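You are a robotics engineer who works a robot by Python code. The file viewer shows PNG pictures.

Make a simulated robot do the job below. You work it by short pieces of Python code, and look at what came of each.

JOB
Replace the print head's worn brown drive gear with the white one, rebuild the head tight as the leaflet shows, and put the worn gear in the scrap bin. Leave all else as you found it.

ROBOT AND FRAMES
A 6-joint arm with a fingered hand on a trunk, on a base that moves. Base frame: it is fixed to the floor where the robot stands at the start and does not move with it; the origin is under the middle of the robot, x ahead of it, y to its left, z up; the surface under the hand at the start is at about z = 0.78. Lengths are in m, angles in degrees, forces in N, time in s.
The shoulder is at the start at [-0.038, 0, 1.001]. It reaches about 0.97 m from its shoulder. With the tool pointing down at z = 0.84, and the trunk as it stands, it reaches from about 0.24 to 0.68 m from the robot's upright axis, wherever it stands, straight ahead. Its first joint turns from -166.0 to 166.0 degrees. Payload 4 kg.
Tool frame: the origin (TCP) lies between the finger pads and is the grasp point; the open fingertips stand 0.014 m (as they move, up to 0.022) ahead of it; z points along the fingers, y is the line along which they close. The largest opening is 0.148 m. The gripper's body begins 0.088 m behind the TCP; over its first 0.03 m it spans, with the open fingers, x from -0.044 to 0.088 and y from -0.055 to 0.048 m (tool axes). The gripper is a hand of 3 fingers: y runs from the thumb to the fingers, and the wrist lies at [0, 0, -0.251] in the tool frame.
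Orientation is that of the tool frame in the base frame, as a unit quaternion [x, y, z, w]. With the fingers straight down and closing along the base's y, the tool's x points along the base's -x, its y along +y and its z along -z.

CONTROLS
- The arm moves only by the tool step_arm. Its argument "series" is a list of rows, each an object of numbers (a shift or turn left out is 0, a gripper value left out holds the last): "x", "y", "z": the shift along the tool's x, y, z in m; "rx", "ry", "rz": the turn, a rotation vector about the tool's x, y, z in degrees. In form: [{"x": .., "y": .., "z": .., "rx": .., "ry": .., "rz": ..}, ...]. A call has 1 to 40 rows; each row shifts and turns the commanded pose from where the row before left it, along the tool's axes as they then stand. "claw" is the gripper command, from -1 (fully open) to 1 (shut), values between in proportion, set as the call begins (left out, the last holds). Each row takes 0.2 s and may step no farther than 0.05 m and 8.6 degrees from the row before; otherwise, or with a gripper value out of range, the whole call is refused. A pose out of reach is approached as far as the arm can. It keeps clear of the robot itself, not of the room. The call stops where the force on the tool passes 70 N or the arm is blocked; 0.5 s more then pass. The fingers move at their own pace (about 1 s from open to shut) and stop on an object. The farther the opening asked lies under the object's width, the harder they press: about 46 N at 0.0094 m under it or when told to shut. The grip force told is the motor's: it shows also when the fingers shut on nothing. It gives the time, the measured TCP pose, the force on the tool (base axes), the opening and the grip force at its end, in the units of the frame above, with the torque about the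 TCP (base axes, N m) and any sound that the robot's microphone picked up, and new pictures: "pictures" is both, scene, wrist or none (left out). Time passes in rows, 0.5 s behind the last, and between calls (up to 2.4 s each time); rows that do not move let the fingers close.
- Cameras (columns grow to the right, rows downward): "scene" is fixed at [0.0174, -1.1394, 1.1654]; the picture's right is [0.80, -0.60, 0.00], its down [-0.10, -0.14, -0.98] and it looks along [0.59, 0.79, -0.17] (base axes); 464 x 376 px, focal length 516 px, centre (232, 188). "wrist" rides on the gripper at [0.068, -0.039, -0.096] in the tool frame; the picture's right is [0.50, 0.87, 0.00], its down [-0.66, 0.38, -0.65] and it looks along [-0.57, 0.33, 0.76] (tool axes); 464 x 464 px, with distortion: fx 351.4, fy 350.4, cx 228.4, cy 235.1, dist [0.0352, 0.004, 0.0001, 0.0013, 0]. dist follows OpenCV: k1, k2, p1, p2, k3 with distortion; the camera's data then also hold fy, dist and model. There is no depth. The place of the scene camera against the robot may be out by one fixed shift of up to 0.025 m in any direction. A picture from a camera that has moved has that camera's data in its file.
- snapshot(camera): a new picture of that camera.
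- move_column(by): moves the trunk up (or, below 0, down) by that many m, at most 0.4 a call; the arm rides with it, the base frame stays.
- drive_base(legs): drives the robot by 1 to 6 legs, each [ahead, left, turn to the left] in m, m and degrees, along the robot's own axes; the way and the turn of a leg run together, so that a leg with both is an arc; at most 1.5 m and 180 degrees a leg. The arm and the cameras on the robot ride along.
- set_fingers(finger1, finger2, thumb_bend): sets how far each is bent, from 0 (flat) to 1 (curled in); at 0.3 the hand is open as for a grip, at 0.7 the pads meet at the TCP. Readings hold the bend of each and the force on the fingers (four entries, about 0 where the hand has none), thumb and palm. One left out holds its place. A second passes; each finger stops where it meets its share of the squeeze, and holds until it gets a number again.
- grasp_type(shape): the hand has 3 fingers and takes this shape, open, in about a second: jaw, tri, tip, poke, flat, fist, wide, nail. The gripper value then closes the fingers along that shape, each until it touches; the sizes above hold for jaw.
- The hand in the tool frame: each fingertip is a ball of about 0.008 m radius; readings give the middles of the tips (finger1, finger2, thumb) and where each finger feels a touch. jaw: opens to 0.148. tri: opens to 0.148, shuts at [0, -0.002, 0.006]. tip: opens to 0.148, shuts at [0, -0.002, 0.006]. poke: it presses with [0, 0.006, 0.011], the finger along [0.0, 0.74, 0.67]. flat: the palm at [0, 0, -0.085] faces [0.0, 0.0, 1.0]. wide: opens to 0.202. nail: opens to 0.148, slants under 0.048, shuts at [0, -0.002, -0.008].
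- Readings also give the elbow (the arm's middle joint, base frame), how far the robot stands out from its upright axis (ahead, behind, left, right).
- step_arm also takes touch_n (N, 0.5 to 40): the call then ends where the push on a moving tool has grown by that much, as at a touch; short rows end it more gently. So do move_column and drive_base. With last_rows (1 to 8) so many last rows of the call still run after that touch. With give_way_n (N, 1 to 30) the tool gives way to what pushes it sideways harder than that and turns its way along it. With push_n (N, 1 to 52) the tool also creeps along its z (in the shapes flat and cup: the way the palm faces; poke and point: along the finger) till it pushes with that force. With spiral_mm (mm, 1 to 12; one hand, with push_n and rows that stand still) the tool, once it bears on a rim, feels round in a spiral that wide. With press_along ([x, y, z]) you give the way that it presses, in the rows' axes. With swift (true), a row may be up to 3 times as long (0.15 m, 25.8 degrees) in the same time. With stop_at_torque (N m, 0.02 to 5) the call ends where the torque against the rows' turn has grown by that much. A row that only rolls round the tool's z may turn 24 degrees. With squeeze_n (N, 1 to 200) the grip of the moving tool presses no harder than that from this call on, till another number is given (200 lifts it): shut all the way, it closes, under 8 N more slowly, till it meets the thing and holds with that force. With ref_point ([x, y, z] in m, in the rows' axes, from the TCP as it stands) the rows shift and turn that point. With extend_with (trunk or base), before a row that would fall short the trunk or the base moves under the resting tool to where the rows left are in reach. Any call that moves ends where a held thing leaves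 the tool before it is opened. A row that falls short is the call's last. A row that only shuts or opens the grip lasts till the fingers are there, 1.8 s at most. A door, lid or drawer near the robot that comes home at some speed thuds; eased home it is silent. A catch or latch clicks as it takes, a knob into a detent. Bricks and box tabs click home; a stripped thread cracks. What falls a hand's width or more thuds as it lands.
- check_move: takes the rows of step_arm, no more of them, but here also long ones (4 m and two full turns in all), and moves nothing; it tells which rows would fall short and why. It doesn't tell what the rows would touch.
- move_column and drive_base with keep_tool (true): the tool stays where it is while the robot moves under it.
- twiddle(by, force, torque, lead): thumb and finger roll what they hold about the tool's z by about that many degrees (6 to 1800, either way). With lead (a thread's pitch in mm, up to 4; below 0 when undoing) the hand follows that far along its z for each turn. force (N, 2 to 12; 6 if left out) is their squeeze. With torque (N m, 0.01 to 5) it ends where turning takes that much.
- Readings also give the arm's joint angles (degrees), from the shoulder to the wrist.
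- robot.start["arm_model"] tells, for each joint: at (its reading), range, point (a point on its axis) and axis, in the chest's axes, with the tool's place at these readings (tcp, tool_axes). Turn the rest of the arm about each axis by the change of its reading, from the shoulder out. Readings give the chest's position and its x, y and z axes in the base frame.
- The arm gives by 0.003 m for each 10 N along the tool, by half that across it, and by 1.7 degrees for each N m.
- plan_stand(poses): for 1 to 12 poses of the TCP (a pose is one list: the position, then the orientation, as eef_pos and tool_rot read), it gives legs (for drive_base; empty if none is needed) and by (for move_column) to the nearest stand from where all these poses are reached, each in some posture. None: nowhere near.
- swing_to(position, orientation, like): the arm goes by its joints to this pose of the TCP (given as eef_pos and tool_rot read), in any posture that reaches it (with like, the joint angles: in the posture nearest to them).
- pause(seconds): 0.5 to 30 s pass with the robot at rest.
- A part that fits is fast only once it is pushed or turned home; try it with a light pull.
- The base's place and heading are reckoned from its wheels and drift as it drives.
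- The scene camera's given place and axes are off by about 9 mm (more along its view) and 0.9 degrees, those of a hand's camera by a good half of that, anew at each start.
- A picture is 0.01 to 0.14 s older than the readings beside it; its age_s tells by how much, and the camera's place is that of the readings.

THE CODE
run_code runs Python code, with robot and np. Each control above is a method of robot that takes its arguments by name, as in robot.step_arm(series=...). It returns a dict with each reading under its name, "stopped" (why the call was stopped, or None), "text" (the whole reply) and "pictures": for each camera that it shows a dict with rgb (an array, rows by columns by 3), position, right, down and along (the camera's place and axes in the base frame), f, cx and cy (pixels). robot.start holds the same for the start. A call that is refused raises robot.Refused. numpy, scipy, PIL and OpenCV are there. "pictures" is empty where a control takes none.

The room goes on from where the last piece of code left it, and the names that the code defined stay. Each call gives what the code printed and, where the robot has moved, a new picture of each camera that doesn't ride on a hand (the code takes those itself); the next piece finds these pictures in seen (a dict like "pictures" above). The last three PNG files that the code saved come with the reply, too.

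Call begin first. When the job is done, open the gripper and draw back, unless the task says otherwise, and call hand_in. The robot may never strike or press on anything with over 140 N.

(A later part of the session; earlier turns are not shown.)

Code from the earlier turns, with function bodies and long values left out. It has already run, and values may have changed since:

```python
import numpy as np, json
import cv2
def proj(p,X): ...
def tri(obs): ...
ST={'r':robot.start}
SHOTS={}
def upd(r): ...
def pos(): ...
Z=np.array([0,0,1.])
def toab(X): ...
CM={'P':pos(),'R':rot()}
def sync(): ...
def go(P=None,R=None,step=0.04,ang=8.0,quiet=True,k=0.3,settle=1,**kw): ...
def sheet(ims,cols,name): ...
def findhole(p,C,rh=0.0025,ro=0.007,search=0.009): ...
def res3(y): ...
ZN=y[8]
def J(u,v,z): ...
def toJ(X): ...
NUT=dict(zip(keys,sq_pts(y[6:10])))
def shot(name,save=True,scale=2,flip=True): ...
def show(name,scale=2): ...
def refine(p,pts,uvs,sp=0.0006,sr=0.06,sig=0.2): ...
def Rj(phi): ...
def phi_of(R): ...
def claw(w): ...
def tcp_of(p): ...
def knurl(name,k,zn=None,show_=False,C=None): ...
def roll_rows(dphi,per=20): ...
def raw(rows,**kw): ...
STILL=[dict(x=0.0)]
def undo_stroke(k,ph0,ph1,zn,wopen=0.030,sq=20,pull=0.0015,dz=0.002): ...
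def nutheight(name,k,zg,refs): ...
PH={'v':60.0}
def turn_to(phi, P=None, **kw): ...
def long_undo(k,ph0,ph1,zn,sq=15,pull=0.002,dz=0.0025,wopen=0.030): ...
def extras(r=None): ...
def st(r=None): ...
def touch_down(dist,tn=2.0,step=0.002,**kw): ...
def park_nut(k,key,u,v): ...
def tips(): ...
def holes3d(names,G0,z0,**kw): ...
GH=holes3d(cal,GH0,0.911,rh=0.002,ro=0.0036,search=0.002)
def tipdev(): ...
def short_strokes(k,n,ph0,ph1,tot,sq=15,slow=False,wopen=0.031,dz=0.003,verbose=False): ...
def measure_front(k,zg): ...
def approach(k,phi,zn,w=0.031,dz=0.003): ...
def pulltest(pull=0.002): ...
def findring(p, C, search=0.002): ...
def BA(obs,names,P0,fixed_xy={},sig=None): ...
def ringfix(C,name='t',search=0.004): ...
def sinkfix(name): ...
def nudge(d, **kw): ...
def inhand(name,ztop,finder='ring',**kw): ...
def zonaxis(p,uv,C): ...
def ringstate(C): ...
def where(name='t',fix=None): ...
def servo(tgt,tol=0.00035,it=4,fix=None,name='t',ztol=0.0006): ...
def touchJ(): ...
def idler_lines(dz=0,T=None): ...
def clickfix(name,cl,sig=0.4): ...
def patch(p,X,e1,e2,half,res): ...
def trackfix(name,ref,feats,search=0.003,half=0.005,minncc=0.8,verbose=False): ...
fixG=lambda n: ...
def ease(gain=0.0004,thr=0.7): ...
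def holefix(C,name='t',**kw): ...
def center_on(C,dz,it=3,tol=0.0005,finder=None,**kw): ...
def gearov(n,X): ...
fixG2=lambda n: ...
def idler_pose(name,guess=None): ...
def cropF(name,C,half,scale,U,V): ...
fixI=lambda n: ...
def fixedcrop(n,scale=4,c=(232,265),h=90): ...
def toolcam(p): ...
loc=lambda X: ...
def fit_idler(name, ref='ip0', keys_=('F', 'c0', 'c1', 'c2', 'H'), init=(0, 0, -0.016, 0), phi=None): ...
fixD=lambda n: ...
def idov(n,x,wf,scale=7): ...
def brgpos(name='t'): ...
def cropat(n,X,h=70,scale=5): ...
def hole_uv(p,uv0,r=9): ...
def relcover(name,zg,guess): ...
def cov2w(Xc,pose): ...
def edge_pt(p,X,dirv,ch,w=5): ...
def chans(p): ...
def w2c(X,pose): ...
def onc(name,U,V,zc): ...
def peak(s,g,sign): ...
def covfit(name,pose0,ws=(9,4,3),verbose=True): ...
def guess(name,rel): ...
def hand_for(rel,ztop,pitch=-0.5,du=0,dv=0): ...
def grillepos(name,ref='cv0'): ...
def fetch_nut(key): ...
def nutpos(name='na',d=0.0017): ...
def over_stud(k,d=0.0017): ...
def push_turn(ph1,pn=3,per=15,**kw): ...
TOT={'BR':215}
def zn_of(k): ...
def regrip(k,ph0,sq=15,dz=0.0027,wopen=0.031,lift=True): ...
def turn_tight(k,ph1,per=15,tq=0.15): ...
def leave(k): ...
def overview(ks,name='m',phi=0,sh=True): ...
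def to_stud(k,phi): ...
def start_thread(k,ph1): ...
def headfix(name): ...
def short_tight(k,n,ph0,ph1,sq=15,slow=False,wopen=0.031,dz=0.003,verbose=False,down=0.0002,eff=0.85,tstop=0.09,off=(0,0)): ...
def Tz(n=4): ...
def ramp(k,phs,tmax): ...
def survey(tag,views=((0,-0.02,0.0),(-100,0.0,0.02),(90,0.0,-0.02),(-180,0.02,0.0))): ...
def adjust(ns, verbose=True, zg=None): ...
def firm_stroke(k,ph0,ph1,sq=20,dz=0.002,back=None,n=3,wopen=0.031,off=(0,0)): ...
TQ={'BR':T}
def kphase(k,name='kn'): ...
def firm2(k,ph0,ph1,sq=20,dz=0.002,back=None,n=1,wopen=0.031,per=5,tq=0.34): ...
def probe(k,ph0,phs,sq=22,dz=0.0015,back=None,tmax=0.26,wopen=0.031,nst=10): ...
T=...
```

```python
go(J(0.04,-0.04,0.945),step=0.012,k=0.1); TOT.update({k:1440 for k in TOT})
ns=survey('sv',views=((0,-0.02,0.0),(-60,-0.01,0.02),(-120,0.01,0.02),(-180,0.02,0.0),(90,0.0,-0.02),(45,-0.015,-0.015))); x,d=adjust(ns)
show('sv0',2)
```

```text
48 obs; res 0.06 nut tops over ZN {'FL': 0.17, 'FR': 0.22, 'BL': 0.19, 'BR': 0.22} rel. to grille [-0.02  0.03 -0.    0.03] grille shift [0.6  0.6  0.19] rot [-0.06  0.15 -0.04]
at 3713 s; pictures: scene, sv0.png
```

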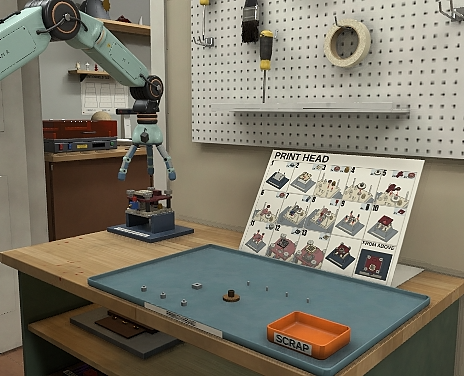

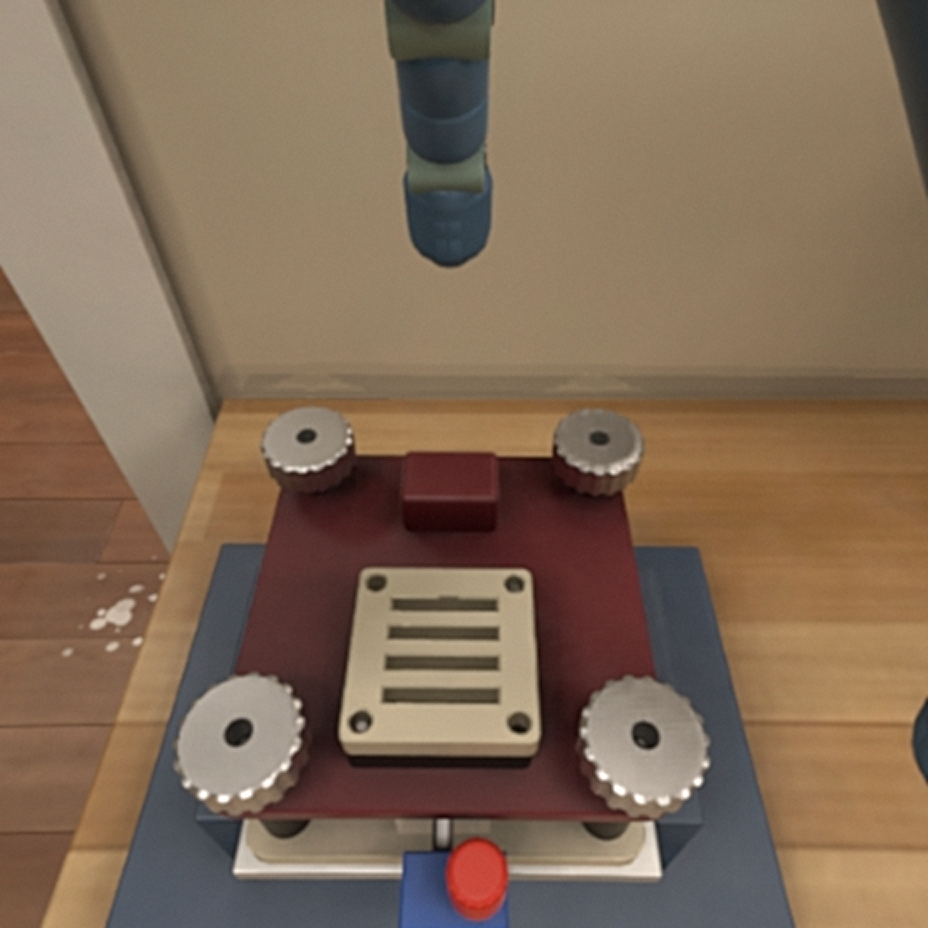

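```python
turn_to(0,J(-0.0215,0.0005,0.965)); raw(STILL*6,claw=claw(0.012),squeeze_n=10)
go(J(-0.0215,0.0005,0.934),step=0.01); st(); tips()
r=touch_down(0.012,tn=2.5,step=0.001); print(extras(r))
for pn in (5,9):
    r=upd(robot.step_arm(series=STILL*8,push_n=pn)); st(); print(extras(r))
P0=CM['P'].copy(); CM['P']=np.array([P0[0],P0[1],pos()[2]])
shot('t'); raw([dict(z=-0.005)]*6+STILL); st()
for n in [f'cal{i}' for i in range(0,36,3)]:
    T,R=tcp_of(SHOTS[n]); print(n,(toJ(T)*1000).round(0),round(phi_of(R)),toab(R.apply([0,0,1])).round(2),'cmd' in SHOTS[n])
```

```text
t 3719.9 J [-21.4  -0.3 934. ] F [ 0.2 -0.6  0.8] T [-0.01, 0.0, -0.01] open 0.0125 gf 0.0 ff [0.0, 0.0, 0.1, 0.0, 0.0, 0.1] j7 -51.3 
tips r [13.4 13.8 14.3] ang [ 30. 147. -90.] z [6.2 5.3 7.3] ff [0.0, 0.0, 0.1, 0.0, 0.0, 0.1] bend [0.67, 0.67, 0.67]
touch_down: stopped in row 9: the force on the tool changed by t 3722.2 J [-21.4  -0.3 927.5] F [-0.1 -0.3  0.2] T [-0.03, -0.01, -0.01] open 0.0126 gf 0.0 ff [0.1, 0.0, 0.0, 0.0, 0.2, 0.0] j7 -51.3 
{}
t 3724.1 J [-21.6  -0.3 927.5] F [-0.4  0.2  4.9] T [-0.08, 0.02, 0.02] open 0.0118 gf 0.1 ff [0.4, 0.0, 0.0, 0.0, 4.1, 0.0] j7 -51.3 
{}
t 3726.3 J [-20.9   1.  926.1] F [-0.2 -0.   8.3] T [0.0, -0.01, 0.01] open 0.0097 gf 0.0 ff [2.9, 2.6, 0.1, 0.0, 5.7, 0.1] j7 -51.0 
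{}
t 3728.1 J [-20.8   0.9 950.4] F [0.4 0.2 0.8] T [0.01, -0.02, -0.01] open 0.012 gf 0.1 ff [0.1, 0.1, 0.1, 0.0, 0.0, 0.1] j7 -51.1 
cal0 [-34.   5. 967.] 1 [-0.01 -0.   -1.  ] False
cal3 [ -41.  -22. 1003.] 38 [ 0.07 -0.13 -0.99] False
cal6 [  3. -19. 968.] 108 [ 0. -0. -1.] False
cal9 [  -8.  -39. 1003.] 89 [ 0.15  0.12 -0.98] False
cal12 [-31.  -3. 968.] 18 [-0.  0. -1.] False
cal15 [ -49.   23. 1004.] -21 [ 0.18 -0.08 -0.98] False
cal18 [ -5.  32. 968.] -91 [-0. -0. -1.] False
cal21 [  20.   41. 1003.] -127 [ 0.07 -0.11 -0.99] False
cal24 [ 20.  -1. 968.] 163 [ 0. -0. -1.] False
cal27 [  21.    5. 1003.] 178 [ 0.21  0.13 -0.97] False
cal30 [  2.  31. 968.] -107 [-0. -0. -1.] False
cal33 [ -20.   49. 1004.] -72 [ 0.09  0.06 -0.99] False
at 3728 s; pictures: scene, t.png
```

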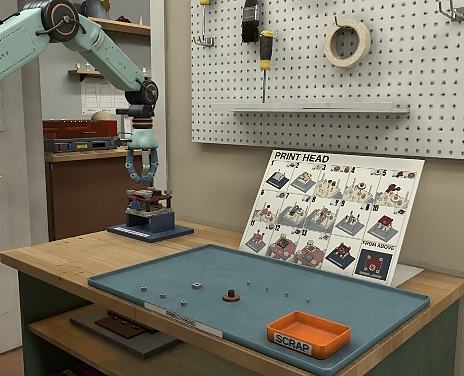

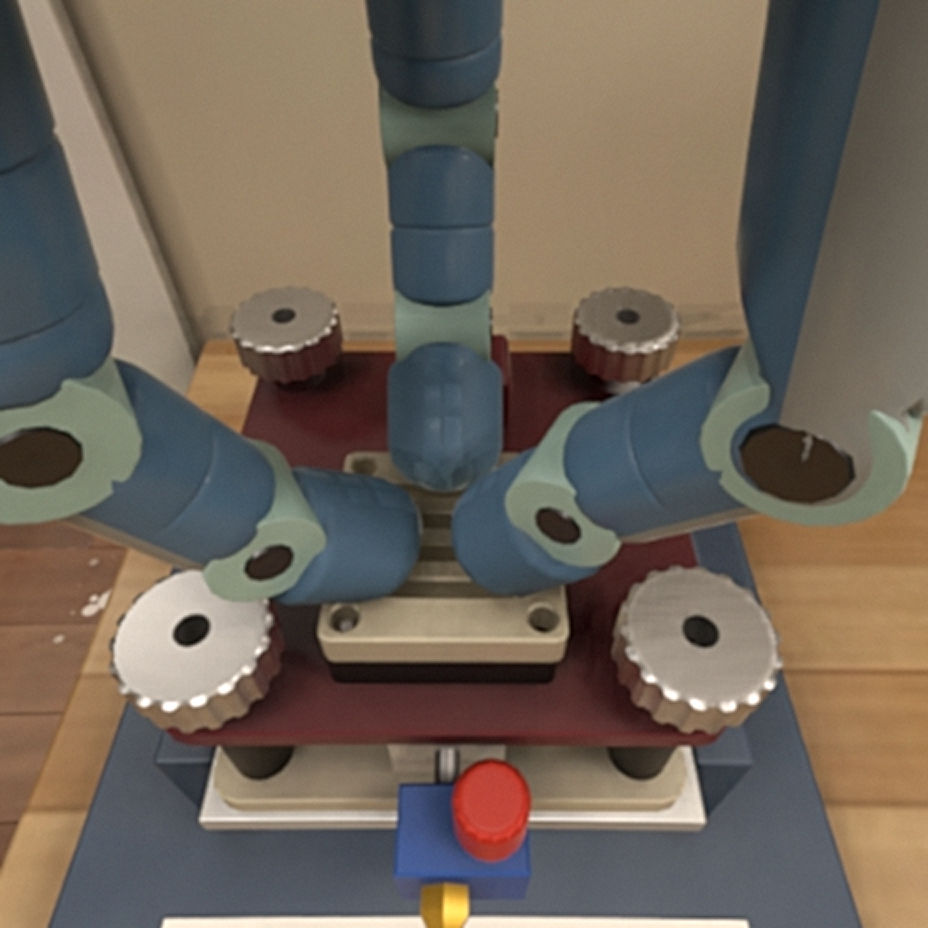

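```python
sync(); go(J(-0.02,0,0.968),Rj(0)); raw(STILL*4,claw=-1)
V=[]
for i in range(36):
    T,R=tcp_of(SHOTS[f'cal{i}'])
    if R.apply([0,0,1])[2]<-0.9995:
        ph=phi_of(R); ph=ph-360 if ph>112 else ph
        if ph>-215: V.append((ph,i,T))
V.sort(key=lambda t:-t[0]); print([(round(a),b) for a,b,_ in V])
ns=[]
for ph,i,T in V:
    turn_to(ph,T); shot(f'fin{i}',save=False); ns.append(f'fin{i}')
adjust([f'cal{i}' for _,i,_ in V]); x,d=adjust(ns)
```

```text
[(108, 6), (88, 8), (74, 4), (54, 10), (38, 2), (18, 12), (1, 0), (-22, 14), (-36, 34), (-57, 16), (-72, 32), (-91, 18), (-107, 30), (-127, 20), (-142, 28), (-162, 22), (-182, 26), (-197, 24)]
144 obs; res 0.04 nut tops over ZN {'FL': -0.02, 'FR': 0.04, 'BL': -0.03, 'BR': -0.01} rel. to grille [ 0.    0.06 -0.01  0.01] grille shift [ 0.01  0.   -0.02] rot [-0.03  0.02  0.01]
144 obs; res 0.05 nut tops over ZN {'FL': 0.2, 'FR': 0.2, 'BL': 0.22, 'BR': 0.22} rel. to grille [0.02 0.01 0.04 0.04] grille shift [0.61 0.59 0.18] rot [-0.05 -0.07 -0.04]
at 3754 s; pictures: scene
```

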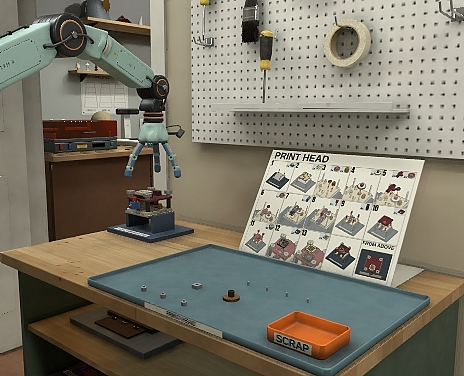

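```python
def refined(n,d):
    p=SHOTS[n];P_=[];U=[]
    for k in list(NUT)+list(GH):
        kw=dict(search=0.004) if k in NUT else dict(rh=0.002,ro=0.0036,search=0.003)
        uv,s_=findhole(p,d[k],**kw)
        if uv is not None: P_.append(d[k]);U.append(uv)
    return refine(p,P_,U,sr=0.25)[0]
x0,d0=adjust([f'cal{i}' for _,i,_ in V],verbose=False)
sel=[i for ph,i,_ in V if abs(ph)<75]
for i in sel: SHOTS[f'rc{i}']=refined(f'cal{i}',d0); SHOTS[f'rf{i}']=refined(f'fin{i}',d)
def redc(p):
    im=p['rgb'].astype(float); m=((im[...,0]>150)&(im[...,0]>2.3*im[...,1])).astype(np.uint8)
    n,l,s,c=cv2.connectedComponentsWithStats(m); j=1+s[1:,4].argmax(); return c[j],s[j,4]
for tag in('rc','rf'):
    ob=[(SHOTS[f'{tag}{i}'],*redc(SHOTS[f'{tag}{i}'])[0]) for i in sel]; X,e=tri(ob); print(tag,(toJ(X)*1000).round(2),np.abs(e).mean().round(2),[int(redc(SHOTS[f'{tag}{i}'])[1]) for i in sel])
Xp=X
# patch tracking of the same spot
res=0.00012; ob=[]
for i in sel:
    q=SHOTS[f'rc{i}'];p=SHOTS[f'rf{i}']; n=Xp-q['position'];n/=np.linalg.norm(n); e1=np.cross(n,Z);e1/=np.linalg.norm(e1);e2=np.cross(n,e1)
    t=patch(q,Xp,e1,e2,0.008,res); im=patch(p,Xp,e1,e2,0.0095,res); sc=cv2.matchTemplate(im,t,cv2.TM_CCOEFF_NORMED); v,u=np.unravel_index(sc.argmax(),sc.shape)
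    du=0.5*(sc[v,u-1]-sc[v,u+1])/(sc[v,u-1]-2*sc[v,u]+sc[v,u+1]); dv=0.5*(sc[v-1,u]-sc[v+1,u])/(sc[v-1,u]-2*sc[v,u]+sc[v+1,u]); c=(sc.shape[0]-1)/2
    ob.append((p,*proj(p,Xp+(u+du-c)*res*e1+(v+dv-c)*res*e2)[0]))
X,e=tri(ob); print('pin shift',(toab(X-Xp)*1000).round(2),np.abs(e).mean().round(2))
sheet([cv2.resize(np.ascontiguousarray(SHOTS[n]['rgb'][::-1,::-1][170:464,70:400]),None,fx=2.1,fy=2.1,interpolation=cv2.INTER_CUBIC) for n in ['cal0','fin0','cal18','fin18']],2,'cmp.png')
```

```text
rc [-61.66  -7.81 897.92] 0.32 [183, 598, 583, 741, 674, 600, 532, 344, 292]
rf [-61.91  -7.38 898.1 ] 0.36 [168, 582, 674, 713, 723, 581, 528, 372, 282]
pin shift [-0.01  0.35  0.45] 0.33
at 3754 s; pictures: cmp.png
```

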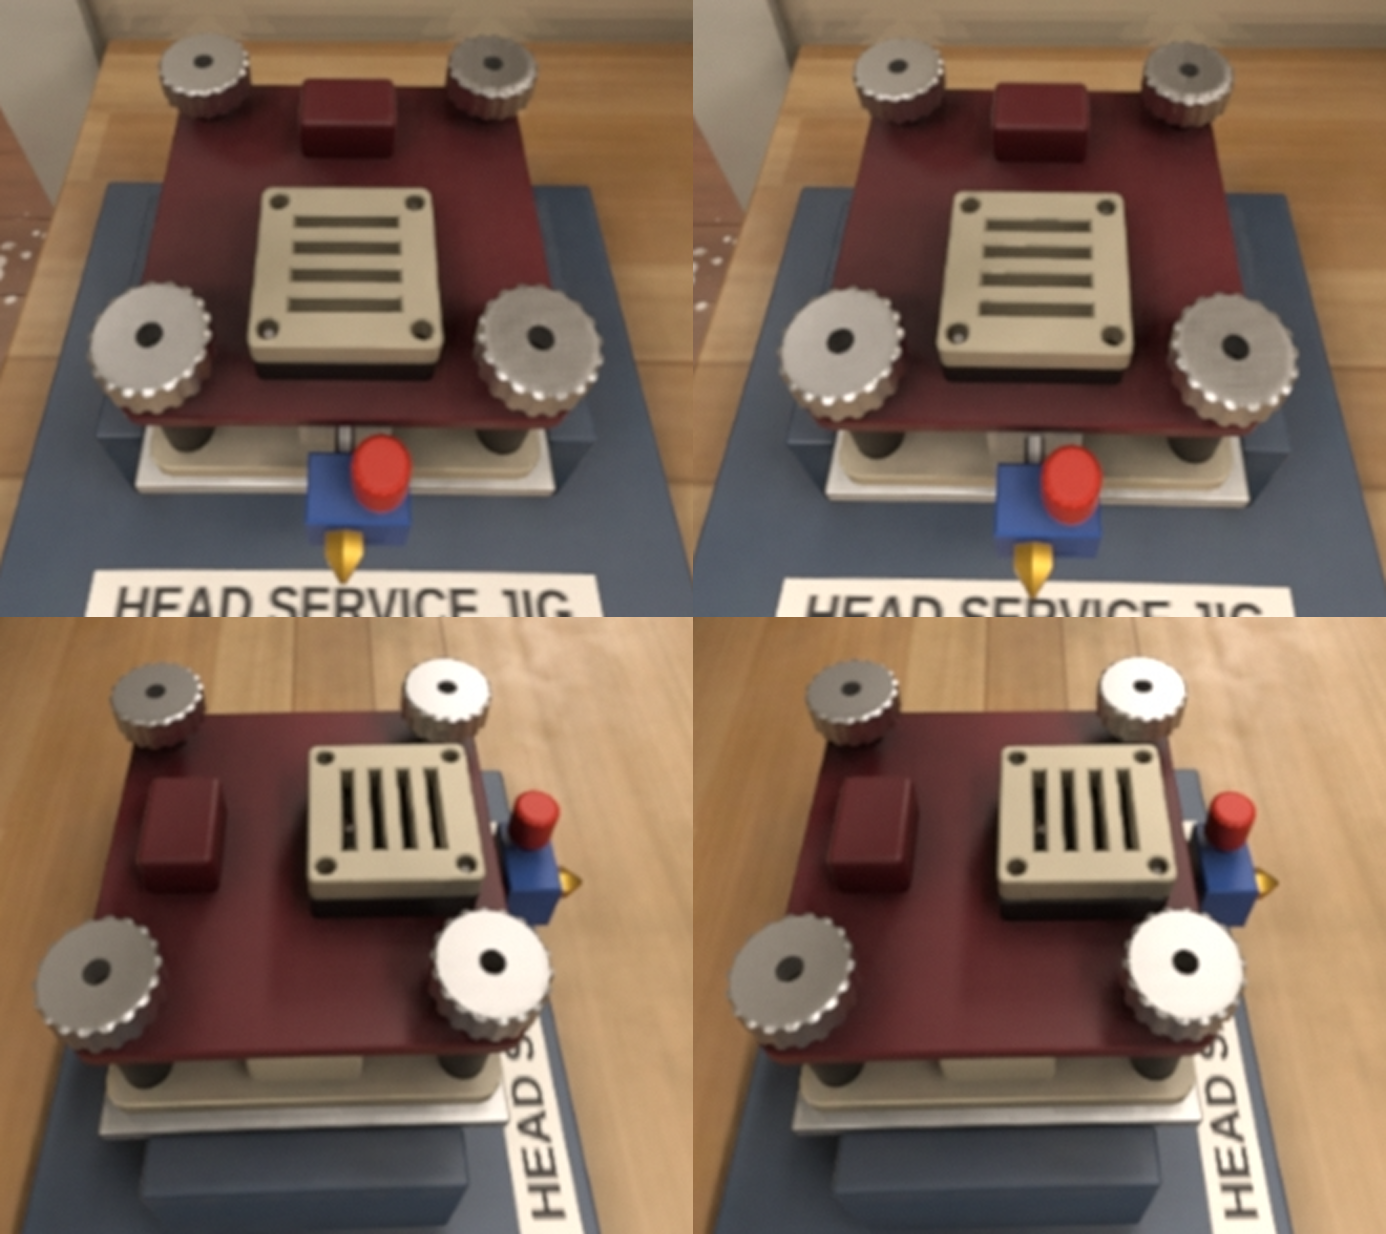

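```python
turn_to(0,J(0,0,0.968)); raw(STILL*4,claw=claw(0.032))
approach('FR',20,ZN,dz=0.002,w=0.032)
for i in range(3):
    T,t_=probe('FR',20,[12,6,1,-2],back=5,nst=12,tmax=0.275,wopen=0.0325)
    if T>0.27: break
TQ['FR']=T
go(J(-0.04,-0.04,0.945),step=0.012,k=0.1); approach('FL',-5,ZN,dz=0.002,w=0.032)
for i in range(2):
    T,t_=probe('FL',-5,[-13,-19,-24,-28],back=-19,nst=12,tmax=0.26,wopen=0.0325)
    if T>0.25: break
TQ['FL']=T
go(J(-0.04,0.04,0.945),step=0.012,k=0.1); approach('BL',-22,ZN,dz=0.0012,w=0.032)
T,t_=probe('BL',-22,[-32,-39,-45,-51,-57],dz=0.001,nst=12,tmax=0.25,wopen=0.033); TQ['BL']=T
go(J(0.04,0.04,0.95),step=0.012,k=0.1); print(TQ)
```

```text
above [ 2.3 -0.3 20.6]
closed gf 22.2 [19.3, 18.7, 0.0, 0.0, 20.9, 0.0] T -0.04 [ 0.3 -0.9  0.1] [-0.  2. -1.]
 phi 12 T [0.08, 0.07] F [ 3.4 -1.7 -0.2] dev [-4. -7. -1.] gf 22.5 [20.9, 16.9, 22.1] [(13, 5), (11, 5), (12, 5)] 
 phi 6 T [0.14, 0.2] F [ 2.7 -2.7 -0.2] dev [-7. -9. -1.] gf 21.9 [21.0, 16.8, 24.3] [(13, 6), (11, 5), (13, 5)] 
 phi 1 T [0.21, 0.25] F [ 4.3 -3.2  0.2] dev [ 1. -1. -1.] gf 22.3 [19.6, 18.3, 24.3] [(13, 5), (11, 5), (14, 5)] 
 phi -2 T [0.22, 0.25] F [ 2.8 -1.1 -0. ] dev [ 1. -1. -1.] gf 21.8 [20.8, 17.9, 23.5] [(13, 5), (11, 5), (13, 4)] 
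 back T 0.14
FR turned 8.9 mod 18; Tmax 0.235
closed gf 21.4 [18.6, 18.4, 0.1, 0.1, 19.0, 0.0] T -0.05 [-0.4 -0.8  0. ] [-1. -1. -2.]
 phi 12 T [0.05, 0.04] F [ 0.7 -1.7 -0.2] dev [-8. -4. -1.] gf 21.8 [19.8, 17.8, 18.3] [(13, 5), (12, 4), (11, 5)] 
 phi 6 T [0.18, 0.21] F [ 1.5 -2.1 -0. ] dev [-7. -7. -1.] gf 22.0 [21.3, 19.3, 19.5] [(13, 5), (11, 4), (12, 5)] 
 phi 1 T [0.25, 0.26] F [-1.6 -2.1  0.3] dev [-7. -2. -1.] gf 22.3 [23.0, 19.6, 18.7] [(13, 5), (12, 5), (11, 6)] 
   !! {'heard': 'pop'}
 phi -2 T [0.32, 0.22] F [-1.3 -2.3 -0.1] dev [14.  4. -1.] gf 21.8 [27.5, 18.5, 20.4] [(14, 4), (11, 5), (11, 5)] 
 back T -0.01
FR turned 7.7 mod 18; Tmax 0.27
closed gf 22.0 [18.3, 19.2, 0.0, 0.0, 20.2, 0.1] T -0.01 [-1.6  0.3  0.1] [ 0. -5.  1.]
 phi 12 T [0.1, 0.11] F [-1.2  1.2 -0.1] dev [-5. -2.  1.] gf 22.0 [19.4, 19.1, 19.8] [(11, 5), (12, 5), (13, 5)] 
 phi 6 T [0.26, 0.23] F [-1.7  2.3 -0.2] dev [-8. -5.  1.] gf 22.2 [20.2, 20.9, 20.1] [(12, 5), (12, 5), (13, 4)] 
 phi 1 T [0.16, 0.16] F [-13.1  -6.4   0.2] dev [ 3. 74. -3.] gf 21.8 [20.2, 20.3, 20.5] [(11, 5), (13, 1), (10, 3)] 
 back T 0.07
FR turned 0.9 mod 18; Tmax 0.245
above [ 1.2 -0.2 20.9]
closed gf 17.9 [14.8, 16.4, 0.1, 0.0, 16.0, 0.0] T -0.01 [-0.3  1.2  0.2] [0. 1. 2.]
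 phi -13 T [0.08, 0.08] F [1.6 1.7 0.4] dev [-5. -7.  2.] gf 22.3 [18.8, 21.0, 19.6] [(11, 4), (13, 7), (11, 6)] 
 phi -19 T [0.2, 0.19] F [-0.1  0.9  0. ] dev [-2. -4.  2.] gf 21.6 [18.4, 22.7, 20.9] [(11, 6), (13, 7), (13, 5)] 
 phi -24 T [0.22, 0.23] F [2.5 2.2 0. ] dev [-2. -4.  2.] gf 21.9 [18.1, 25.5, 20.2] [(11, 5), (13, 6), (12, 5)] 
 phi -28 T [0.23, 0.2] F [0.8 3.9 0.3] dev [ 3. -4.  2.] gf 22.3 [18.8, 25.9, 21.4] [(11, 5), (13, 6), (12, 4)] 
 back T 0.14
FL turned 11.9 mod 18; Tmax 0.225
closed gf 16.1 [14.4, 12.8, 0.0, 0.0, 14.3, 0.0] T 0.0 [ 0.3 -0.1  0.2] [2. 3. 0.]
 phi -13 T [0.08, 0.09] F [ 1.6 -2.2  0.3] dev [-5. -8. -1.] gf 22.2 [20.3, 17.4, 21.8] [(14, 6), (10, 5), (13, 6)] 
 phi -19 T [0.21, 0.2] F [ 1.3 -2.2 -0.2] dev [-9. -8. -1.] gf 22.0 [21.6, 18.7, 24.5] [(14, 6), (9, 5), (13, 6)] 
 phi -24 T [0.12, 0.17] F [-1.9  2.2  0.1] dev [-5. -5. -1.] gf 21.5 [19.1, 23.5, 22.4] [(11, 5), (12, 6), (13, 6)] 
 phi -28 T [0.24, 0.24] F [-0.7  4.1  0. ] dev [ 2. -3. -1.] gf 21.5 [18.9, 24.2, 22.9] [(11, 5), (12, 7), (13, 6)] 
 back T 0.11
FL turned 4.4 mod 18; Tmax 0.24
above [ 2.3  0.9 18.9]
closed gf 22.0 [19.2, 19.2, 0.0, 0.1, 19.3, 0.0] T 0.04 [-0.2 -1.   0. ] [-2.  0.  2.]
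 phi -32 T [0.1, 0.12] F [ 1.8 -2.6  0.3] dev [ 0. -9.  2.] gf 21.8 [20.9, 18.3, 21.9] [(13, 5), (12, 5), (12, 4)] 
 phi -39 T [0.07, 0.11] F [2.2 1.6 0.4] dev [-5. -8.  2.] gf 21.8 [16.6, 21.5, 18.7] [(11, 5), (12, 4), (12, 5)] 
 phi -45 T [0.16, 0.12] F [1.4 2.8 0.2] dev [ -5. -10.   2.] gf 22.4 [17.5, 22.6, 20.7] [(11, 5), (12, 5), (13, 5)] 
 phi -51 T [0.33, 0.29] F [3.8 3.  0. ] dev [ -7. -10.   2.] gf 21.6 [16.7, 26.4, 21.7] [(10, 4), (13, 6), (12, 6)] 
BL turned 0.0 mod 18; Tmax 0.31
{'BR': np.float64(0.27), 'FL': np.float64(0.24), 'BL': np.float64(0.31), 'FR': np.float64(0.245)}
at 3851 s; pictures: scene
```

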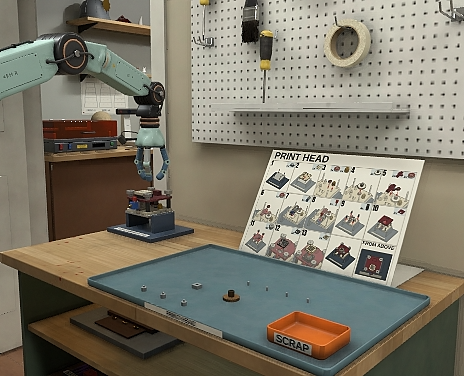

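```python
ns=survey('sv',views=((0,-0.02,0.0),(-60,-0.01,0.02),(-120,0.01,0.02),(90,0.0,-0.02),(45,-0.015,-0.015))); x,d=adjust(ns)
show('sv0',2); show('sv3',2)
```

```text
40 obs; res 0.06 nut tops over ZN {'FL': 0.01, 'FR': 0.06, 'BL': 0.17, 'BR': 0.15} rel. to grille [0.17 0.22 0.33 0.31] grille shift [ 1.1   1.09 -0.16] rot [-0.01  0.07 -0.04]
at 3863 s; pictures: scene, sv0.png, sv3.png
```

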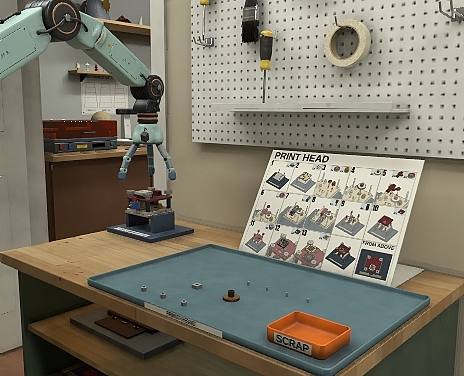

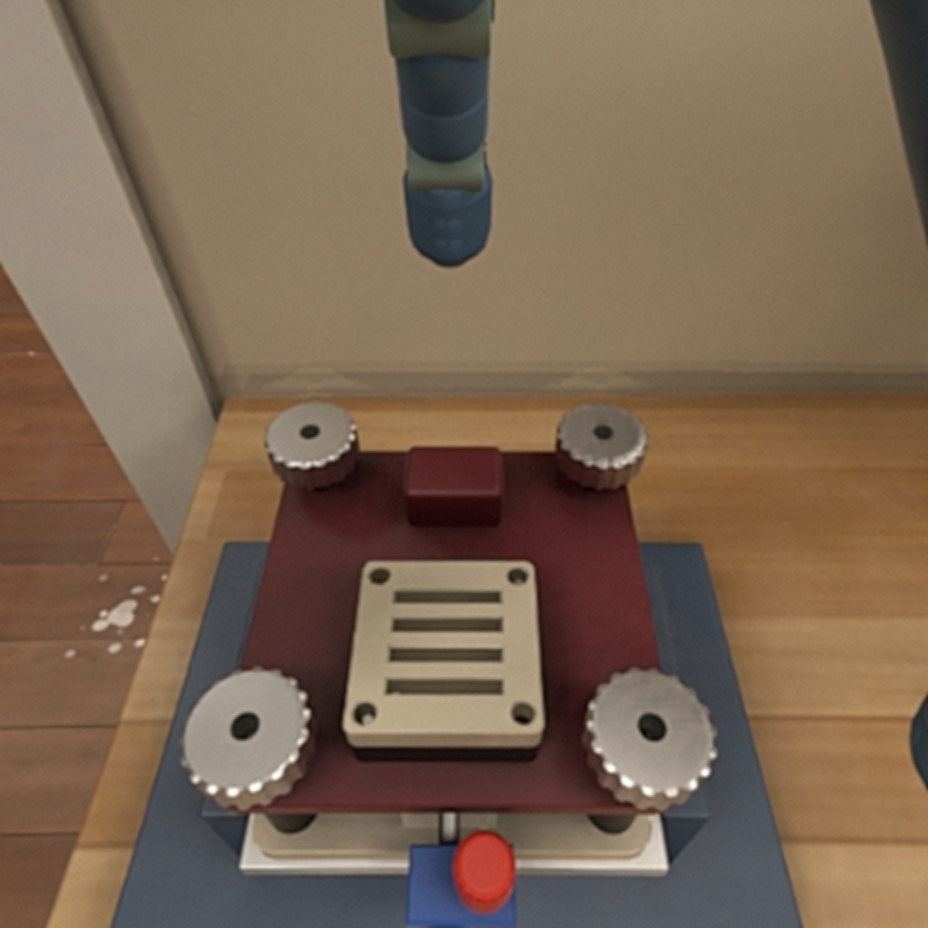

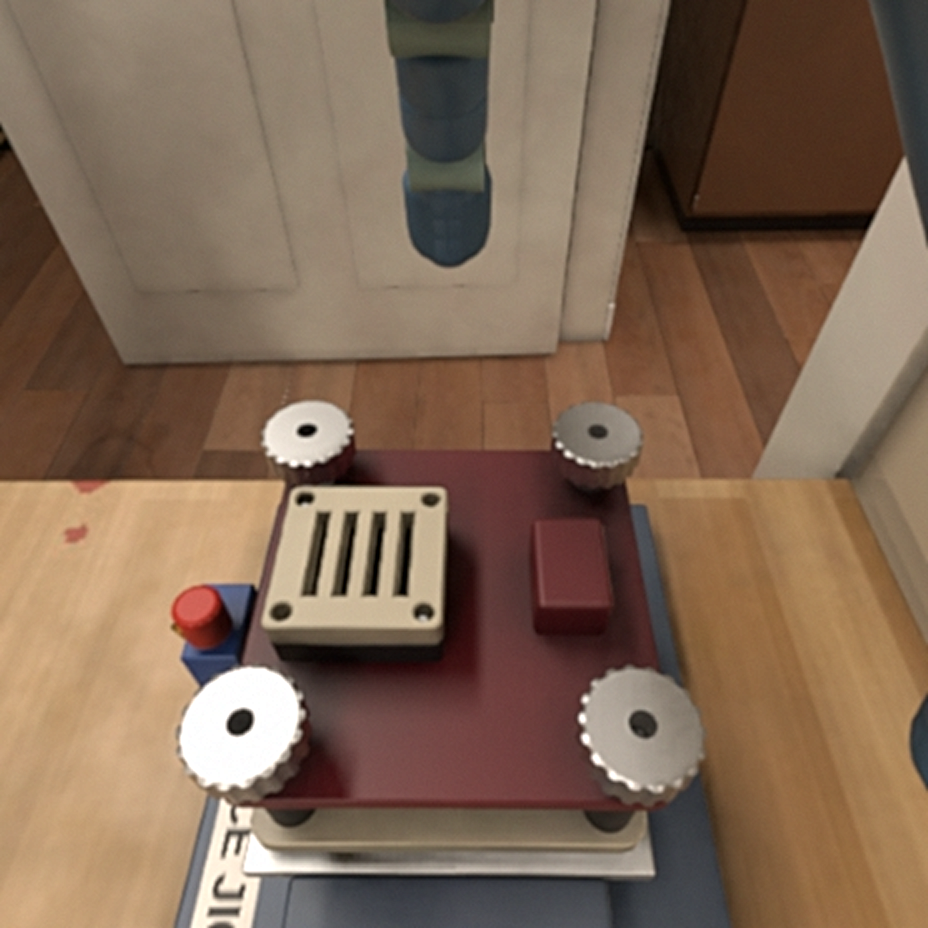

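```python
turn_to(0,J(0,0,0.968)); raw(STILL*4,claw=claw(0.032))
approach('FR',21,ZN,dz=0.002,w=0.032)
for i in range(3):
    T,t_=probe('FR',21,[13,7,3,0],back=5,nst=12,tmax=0.29,wopen=0.0325,dz=0.001)
    if T>0.27 and t_<2.5: break
TQ['FR']=T
go(J(-0.04,-0.04,0.945),step=0.012,k=0.1)
```

```text
above [ 3.  -0.5 19.6]
closed gf 21.8 [18.1, 18.8, 0.0, 0.0, 19.6, 0.1] T -0.07 [-1.5  0.4  0.2] [ 1. -6.  0.]
 phi 13 T [0.08, 0.14] F [-0.4 -0.3  0.3] dev [-6. -9. -1.] gf 21.4 [18.4, 19.9, 19.6] [(11, 4), (13, 5), (12, 4)] 
 phi 7 T [0.19, 0.25] F [-0.8  0.1 -2.3] dev [-3. -9. -1.] gf 21.9 [18.5, 23.0, 20.7] [(11, 5), (14, 5), (12, 5)] 
 phi 3 T [0.32, 0.3] F [-2.6  2.  -3.3] dev [ 5. -6. -1.] gf 22.1 [18.8, 23.3, 20.9] [(12, 6), (14, 5), (12, 5)] 
 back T 0.27
FR turned 4.8 mod 18; Tmax 0.31
closed gf 22.4 [18.9, 18.6, 0.1, 0.1, 18.7, 0.1] T 0.03 [ 0.8  0.3 -0.1] [ 0. -1.  0.]
 phi 13 T [0.01, 0.03] F [ 1.2  2.4 -0. ] dev [-2. -5.  0.] gf 22.5 [17.6, 21.0, 18.2] [(12, 5), (12, 5), (13, 5)] 
 phi 7 T [0.12, 0.16] F [0.1 3.6 0.3] dev [-5. -5.  0.] gf 21.6 [17.9, 22.0, 18.4] [(12, 5), (13, 5), (12, 6)] 
 phi 3 T [0.25, 0.27] F [-0.2  3.7 -0.2] dev [-4. -5.  0.] gf 22.0 [17.8, 23.8, 19.3] [(10, 4), (14, 5), (12, 4)] 
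 phi 0 T [0.28, 0.26] F [-0.2  4.4  0.1] dev [-1. -5.  0.] gf 21.7 [17.9, 24.6, 20.2] [(12, 4), (13, 6), (12, 5)] 
 back T 0.26
FR turned 3.7 mod 18; Tmax 0.27
closed gf 21.7 [20.2, 18.5, 0.0, 0.0, 22.4, 0.0] T 0.02 [ 1.2 -1.1  0.2] [ 2. -1.  0.]
 phi 13 T [0.04, 0.08] F [ 4.3 -1.7 -0.2] dev [-4. -9. -1.] gf 21.7 [21.8, 18.8, 24.7] [(14, 5), (12, 5), (11, 6)] 
 phi 7 T [0.08, 0.07] F [0.1 1.1 0. ] dev [-5. -4. -1.] gf 21.6 [18.5, 23.0, 21.6] [(12, 5), (12, 5), (12, 6)] 
 phi 3 T [0.18, 0.22] F [-1.4  2.8 -0.7] dev [-3. -4. -1.] gf 22.4 [18.0, 23.6, 21.5] [(12, 5), (13, 5), (12, 6)] 
 phi 0 T [0.29, 0.31] F [-2.4  2.3 -0. ] dev [-3. -4. -1.] gf 22.7 [17.5, 23.5, 22.9] [(11, 5), (13, 5), (13, 6)] 
 back T 0.23
FR turned 0.1 mod 18; Tmax 0.3
at 3910 s; pictures: scene
```

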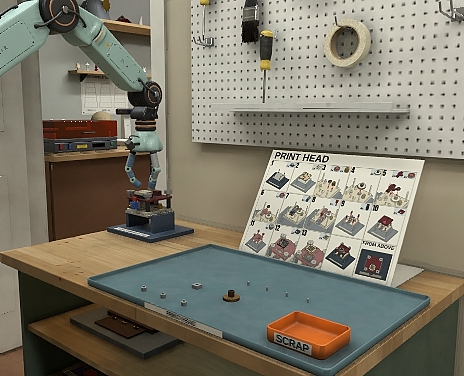

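```python
approach('FL',-4,ZN,dz=0.002,w=0.032)
for i in range(6):
    T,t_=probe('FL',-4,[-12,-18,-22,-26],back=-19,nst=12,tmax=0.285,wopen=0.0325,dz=0.001)
    if T>0.27 and t_<2.5: break
TQ['FL']=T
go(J(-0.04,0.04,0.945),step=0.012,k=0.1)
```

```text
above [ 0.7  0.7 19.6]
closed gf 21.5 [19.1, 21.0, 0.0, 0.0, 20.4, 0.0] T 0.02 [-0.3 -1.5  0.2] [-1.  4.  0.]
 phi -12 T [0.11, 0.13] F [ 0.7 -5.3 -0.1] dev [ 9. -4.  4.] gf 22.3 [18.6, 18.9, 25.8] [(12, 6), (11, 6), (13, 6)] 
 phi -18 T [0.21, 0.18] F [ 3.2 -4.1  0.2] dev [ 2. -6.  3.] gf 22.5 [21.4, 18.2, 28.1] [(13, 5), (10, 5), (13, 6)] 
 phi -22 T [0.25, 0.25] F [ 3.6 -5.1 -0. ] dev [-3. -3.  3.] gf 21.8 [22.0, 17.9, 30.0] [(13, 6), (10, 6), (15, 5)] 
 phi -26 T [0.25, 0.24] F [ 2.6 -4.8 -0. ] dev [-2.  1.  3.] gf 22.0 [21.9, 17.5, 30.0] [(13, 6), (9, 6), (14, 6)] 
 back T 0.11
FL turned 4.0 mod 18; Tmax 0.25
closed gf 22.5 [18.5, 19.3, 0.0, 0.1, 20.8, 0.0] T 0.0 [-0.9 -1.7 -0.1] [2. 3. 1.]
 phi -12 T [0.09, 0.17] F [-0.  -3.9  0.1] dev [-8. -6. -1.] gf 22.1 [20.8, 18.4, 21.0] [(12, 5), (13, 5), (12, 5)] 
 phi -18 T [0.26, 0.27] F [-0.8 -3.7 -0.1] dev [-8. -3. -1.] gf 21.2 [22.0, 20.1, 21.2] [(12, 5), (12, 5), (11, 6)] 
 phi -22 T [0.2, 0.27] F [-2.1 -1.8  0.1] dev [-4. -1. -1.] gf 22.0 [23.3, 20.4, 21.0] [(12, 4), (12, 4), (11, 6)] 
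 phi -26 T [0.23, 0.21] F [ 4.7 -8.1  0.2] dev [86.  7. -1.] gf 21.7 [0.0, 27.4, 23.4] [None, (13, 4), (13, 7)] {'heard': 'snap'}
 back T -0.03
FL turned 8.8 mod 18; Tmax 0.265
closed gf 21.2 [18.1, 19.2, 0.1, 0.1, 21.3, 0.0] T 0.0 [-1.4  0.4 -0. ] [-1.  1. -1.]
 phi -12 T [0.1, 0.16] F [ 0.7 -1.9 -2.1] dev [-6. -3. -1.] gf 22.7 [17.8, 21.9, 22.8] [(12, 4), (11, 5), (13, 6)] 
 phi -18 T [0.25, 0.19] F [-1.3 -5.  -0.1] dev [-6. 20. -0.] gf 21.8 [21.9, 22.4, 19.1] [(12, 6), (13, 5), (12, 5)] 
 phi -22 T [0.21, 0.18] F [-2.4 -6.9 -0.1] dev [-7. 10.  2.] gf 22.3 [23.2, 23.5, 17.6] [(14, 5), (13, 6), (11, 5)] 
 phi -26 T [0.26, 0.2] F [-1.7 -8.2  0.2] dev [-11.   4.   2.] gf 22.1 [22.7, 25.2, 16.8] [(13, 5), (14, 5), (11, 5)] 
 back T 0.06
FL turned 0.6 mod 18; Tmax 0.23
closed gf 15.5 [13.6, 14.0, 0.1, 0.0, 15.7, 0.0] T -0.02 [-0.9  0.2  0.1] [-1. -0. -0.]
 phi -12 T [0.1, 0.12] F [0.1 0.2 0.1] dev [-10.  -4.  -2.] gf 22.0 [19.2, 19.4, 20.9] [(12, 5), (12, 5), (12, 5)] 
 phi -18 T [0.17, 0.11] F [-2.3 -2.5  0.4] dev [-8. 15.  0.] gf 21.6 [23.0, 18.9, 19.0] [(13, 5), (12, 5), (12, 5)] 
 phi -22 T [0.15, 0.14] F [-1.6 -5.   0. ] dev [-10.   8.   0.] gf 21.8 [23.6, 21.6, 18.1] [(14, 6), (12, 6), (11, 5)] 
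 phi -26 T [0.22, 0.2] F [-2.5 -5.7  0. ] dev [-10.   1.   0.] gf 22.0 [24.3, 23.7, 18.0] [(13, 5), (14, 4), (11, 5)] 
 back T 0.06
FL turned -0.8 mod 18; Tmax 0.21
closed gf 22.0 [18.9, 19.5, 0.1, 0.1, 22.2, 0.1] T -0.03 [-1.9  0.9  0.1] [ 3. -2. -3.]
 phi -12 T [0.11, 0.14] F [-1.6  1.7  0. ] dev [-1. -6. -3.] gf 21.6 [20.4, 19.6, 22.0] [(11, 5), (13, 5), (12, 6)] 
 phi -18 T [0.28, 0.26] F [-1.  -0.   0.3] dev [ -5. -10.  -3.] gf 21.9 [20.1, 22.8, 23.3] [(11, 5), (13, 5), (12, 6)] 
   !! {'heard': 'pop'}
 phi -22 T [0.45, 0.36] F [-2.3 -1.4  0.1] dev [-4. 18.  2.] gf 22.0 [22.8, 27.0, 20.1] [(13, 4), (16, 4), (11, 5)] 
 back T 0.17
FL turned 3.1 mod 18; Tmax 0.405
closed gf 21.4 [18.3, 19.7, 0.1, 0.1, 22.0, 0.0] T -0.03 [-1.9  0.3 -0. ] [0. 0. 1.]
 phi -12 T [0.1, 0.16] F [-0.3  0.4 -0.1] dev [-4. -5.  1.] gf 21.8 [19.2, 20.8, 21.4] [(12, 5), (12, 5), (14, 5)] 
 phi -18 T [0.23, 0.24] F [-0.1  0.9  0.1] dev [-8. -7.  1.] gf 21.8 [18.7, 21.9, 21.8] [(10, 4), (12, 5), (13, 6)] 
 phi -22 T [0.33, 0.28] F [-1.4  2.7  0.2] dev [-8. -7.  1.] gf 21.7 [19.1, 23.7, 22.1] [(10, 4), (11, 5), (13, 6)] 
 back T 0.31
FL turned 3.1 mod 18; Tmax 0.305
at 3986 s; pictures: scene
```

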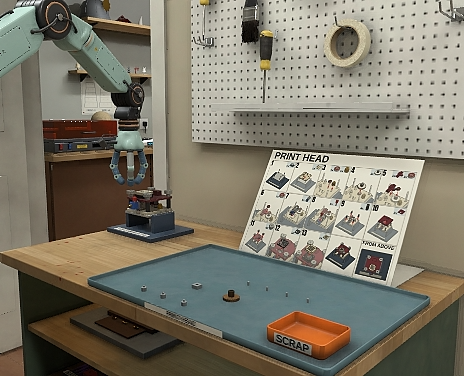

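```python
approach('BR',68,ZN,dz=0.0012,w=0.032)
for i in range(3):
    T,t_=probe('BR',68,[58,51,46,41,36,31,26],dz=0.0008,nst=12,tmax=0.29,wopen=0.033)
    if T>0.27 and t_<3: break
TQ['BR']=T; print(TQ)
go(J(0.04,-0.04,0.95),step=0.012,k=0.1)
```

```text
above [ 1.2  2.1 19.8]
closed gf 15.8 [13.4, 13.5, 0.0, 0.0, 14.9, 0.0] T 0.0 [ 0.4 -0.3  0.1] [ 1.  2. -1.]
 phi 58 T [0.03, 0.06] F [-0.3 -0.3  0.2] dev [-4. -7.  0.] gf 21.5 [18.1, 20.2, 19.6] [(12, 5), (13, 5), (11, 5)] 
 phi 51 T [0.21, 0.28] F [-1.6 -0.3  0.3] dev [ 0. -7.  0.] gf 21.9 [17.9, 22.7, 20.4] [(11, 5), (14, 5), (11, 6)] 
 phi 46 T [0.12, 0.1] F [ -7.5 -12.8  -0.2] dev [21. 79. -0.] gf 22.2 [19.2, 20.4, 20.8] [(12, 4), (9, 2), (8, 3)] 
BR turned 1.3 mod 18; Tmax 0.245
closed gf 22.2 [18.8, 18.7, 0.0, 0.0, 19.3, 0.0] T 0.04 [1.  1.4 0.1] [ 1.  1. -0.]
 phi 58 T [0.05, 0.1] F [2.1 1.8 0.2] dev [-4. -6. -0.] gf 21.8 [18.9, 19.6, 20.3] [(13, 5), (11, 5), (14, 5)] 
 phi 51 T [0.17, 0.22] F [-2.   0.3 -0.4] dev [-9. -6. -0.] gf 22.3 [17.7, 23.0, 20.8] [(12, 4), (11, 5), (12, 4)] 
 phi 46 T [0.28, 0.27] F [-3.8  2.  -0.4] dev [ 3. -4. -0.] gf 21.3 [17.8, 23.9, 21.0] [(12, 4), (13, 6), (12, 5)] 
 phi 41 T [0.15, 0.08] F [-10.4 -12.4  -0.1] dev [18. 82.  1.] gf 22.1 [18.7, 0.0, 29.6] [(13, 5), None, (8, 4)] 
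BR turned 8.4 mod 18; Tmax 0.275
closed gf 22.2 [19.2, 18.1, 0.1, 0.1, 20.5, 0.0] T 0.03 [ 0.5 -1.5  0. ] [-3.  2. -0.]
 phi 58 T [0.18, 0.22] F [ 3.2 -1.5  0.2] dev [ 2. -5. -0.] gf 22.1 [20.1, 17.0, 24.7] [(14, 6), (11, 4), (12, 6)] 
 phi 51 T [0.31, 0.27] F [ 4.6 -0.8 -0.1] dev [-1. -6. -1.] gf 21.8 [21.6, 15.9, 26.4] [(13, 6), (9, 4), (11, 6)] 
BR turned 0.5 mod 18; Tmax 0.29
{'BR': np.float64(0.29000000000000004), 'FL': np.float64(0.30500000000000005), 'BL': np.float64(0.31), 'FR': np.float64(0.3)}
at 4028 s; pictures: scene
```

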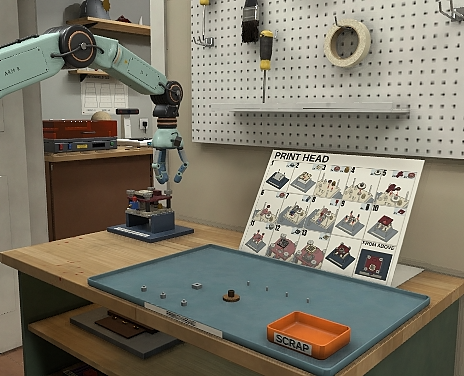

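```python
VW=((0,-0.02,0.0),(-60,-0.01,0.02),(-120,0.01,0.02),(-180,0.02,0.0),(90,0.0,-0.02),(45,-0.015,-0.015))
ns=survey('sv',views=VW); x,d=adjust(ns); show('sv0',2)
gc=toJ(np.mean([d[k] for k in GH],0)); print(gc*1000)
```

```text
48 obs; res 0.06 nut tops over ZN {'FL': -0.08, 'FR': -0.06, 'BL': 0.02, 'BR': 0.02} rel. to grille [0.18 0.2  0.28 0.28] grille shift [ 1.09  0.1  -0.26] rot [ 0.14  0.14 -0.07]
[-21.0523   0.0798 910.7045]
at 4042 s; pictures: scene, sv0.png
```

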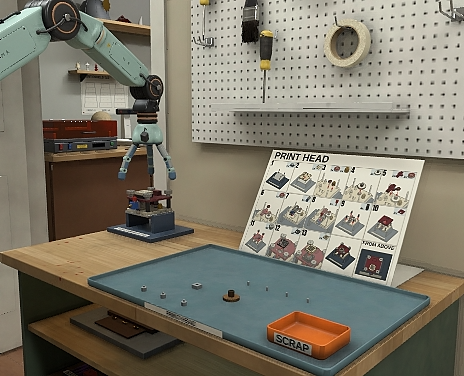

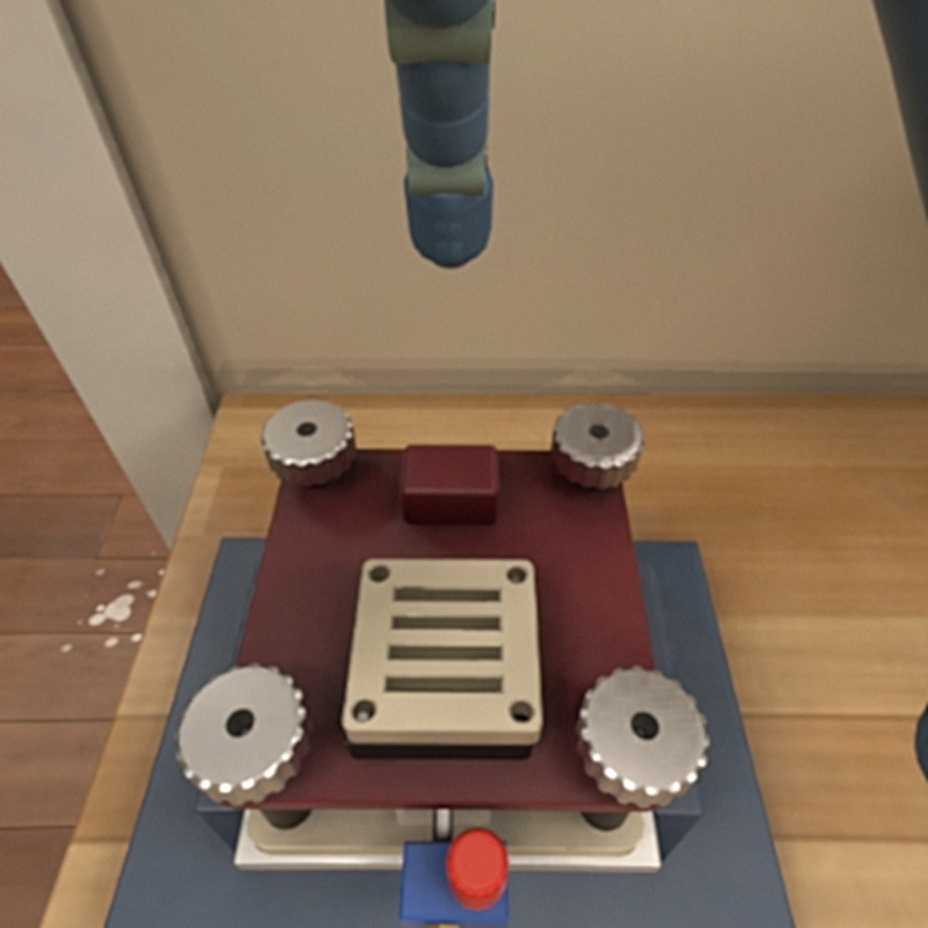

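```python
def press_grille(pns=(5,9)):
    turn_to(0,J(-0.0215,0.0005,0.965)); raw(STILL*6,claw=claw(0.012),squeeze_n=10)
    go(J(-0.0215,0.0005,0.934),step=0.01)
    r=touch_down(0.012,tn=2.5,step=0.001); print(extras(r))
    for pn in pns:
        r=upd(robot.step_arm(series=STILL*8,push_n=pn)); st()
    P0=CM['P'].copy(); CM['P']=np.array([P0[0],P0[1],pos()[2]])
    raw([dict(z=-0.001)]*3+[dict(z=-0.005)]*6+STILL); st(); go(J(-0.02,0,0.968),Rj(0)); raw(STILL*4,claw=-1)
press_grille()
ns=survey('sv',views=VW); x,d=adjust(ns)
```

```text
touch_down: stopped in row 11: the force on the tool changed b t 4051.4 J [-21.4   1.7 927.8] F [ 0.1 -0.   1.1] T [0.02, -0.01, -0.01] open 0.0124 gf 0.0 ff [0.1, 0.1, 0.0, 0.1, 0.6, 0.0] j7 -50.9 {'heard': 'snap'}
{'heard': 'snap'}
t 4053.3 J [-21.6   1.6 928.2] F [-0.1 -0.1  4.7] T [-0.04, 0.03, 0.01] open 0.0095 gf 0.1 ff [3.2, 0.0, 0.0, 0.0, 3.6, 0.0] j7 -50.9 
t 4055.4 J [-21.6   1.4 927.7] F [-0.1  0.3  8.6] T [-0.07, 0.02, -0.04] open 0.0117 gf 6.8 ff [1.1, 3.0, 0.1, 0.0, 4.3, 0.0] j7 -50.8 
STOP stopped in row 2: the held thing left the tool; the commanded pose is now the measured one []
t 4056.2 J [-21.3   2.5 926.1] F [0.8 0.8 3.1] T [0.02, 0.01, -0.01] open 0.0129 gf 0.0 ff [0.9, 1.0, 0.0, 0.0, 1.4, 0.0] j7 -50.9 
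48 obs; res 0.05 nut tops over ZN {'FL': 0.16, 'FR': 0.12, 'BL': 0.21, 'BR': 0.17} rel. to grille [ 0.01 -0.03  0.05  0.01] grille shift [0.6  0.59 0.15] rot [ 0.05  0.16 -0.09]
at 4072 s; pictures: scene
```

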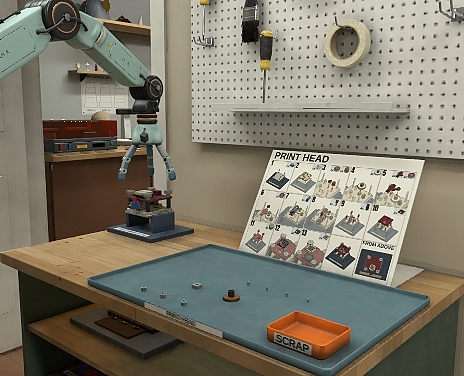

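```python
turn_to(-82,J(-0.02,-0.02,0.968))
go(J(-0.08,-0.18,0.968),settle=0); go(J(-0.2585,-0.5609,0.92),settle=0); go(J(-0.29,-0.66,0.90)); st(); shot('sb0',scale=2)
go(J(-0.30,-0.70,0.90)); shot('sb1',scale=2); st()
```

```text
t 4079.8 J [-291.  -660.3  902.4] F [0.1 0.4 0.1] T [0.02, -0.02, 0.01] open 0.1468 gf 0.0 ff [0.1, 0.0, 0.0, 0.0, 0.2, 0.0] j7 -40.2 
t 4080.6 J [-300.2 -699.7  901.3] F [ 0.6  0.2 -0.7] T [-0.02, -0.02, 0.0] open 0.1468 gf 0.0 ff [0.0, 0.0, 0.0, 0.1, 0.1, 0.0] j7 -41.8
at 4081 s; pictures: scene, sb0.png, sb1.png
```

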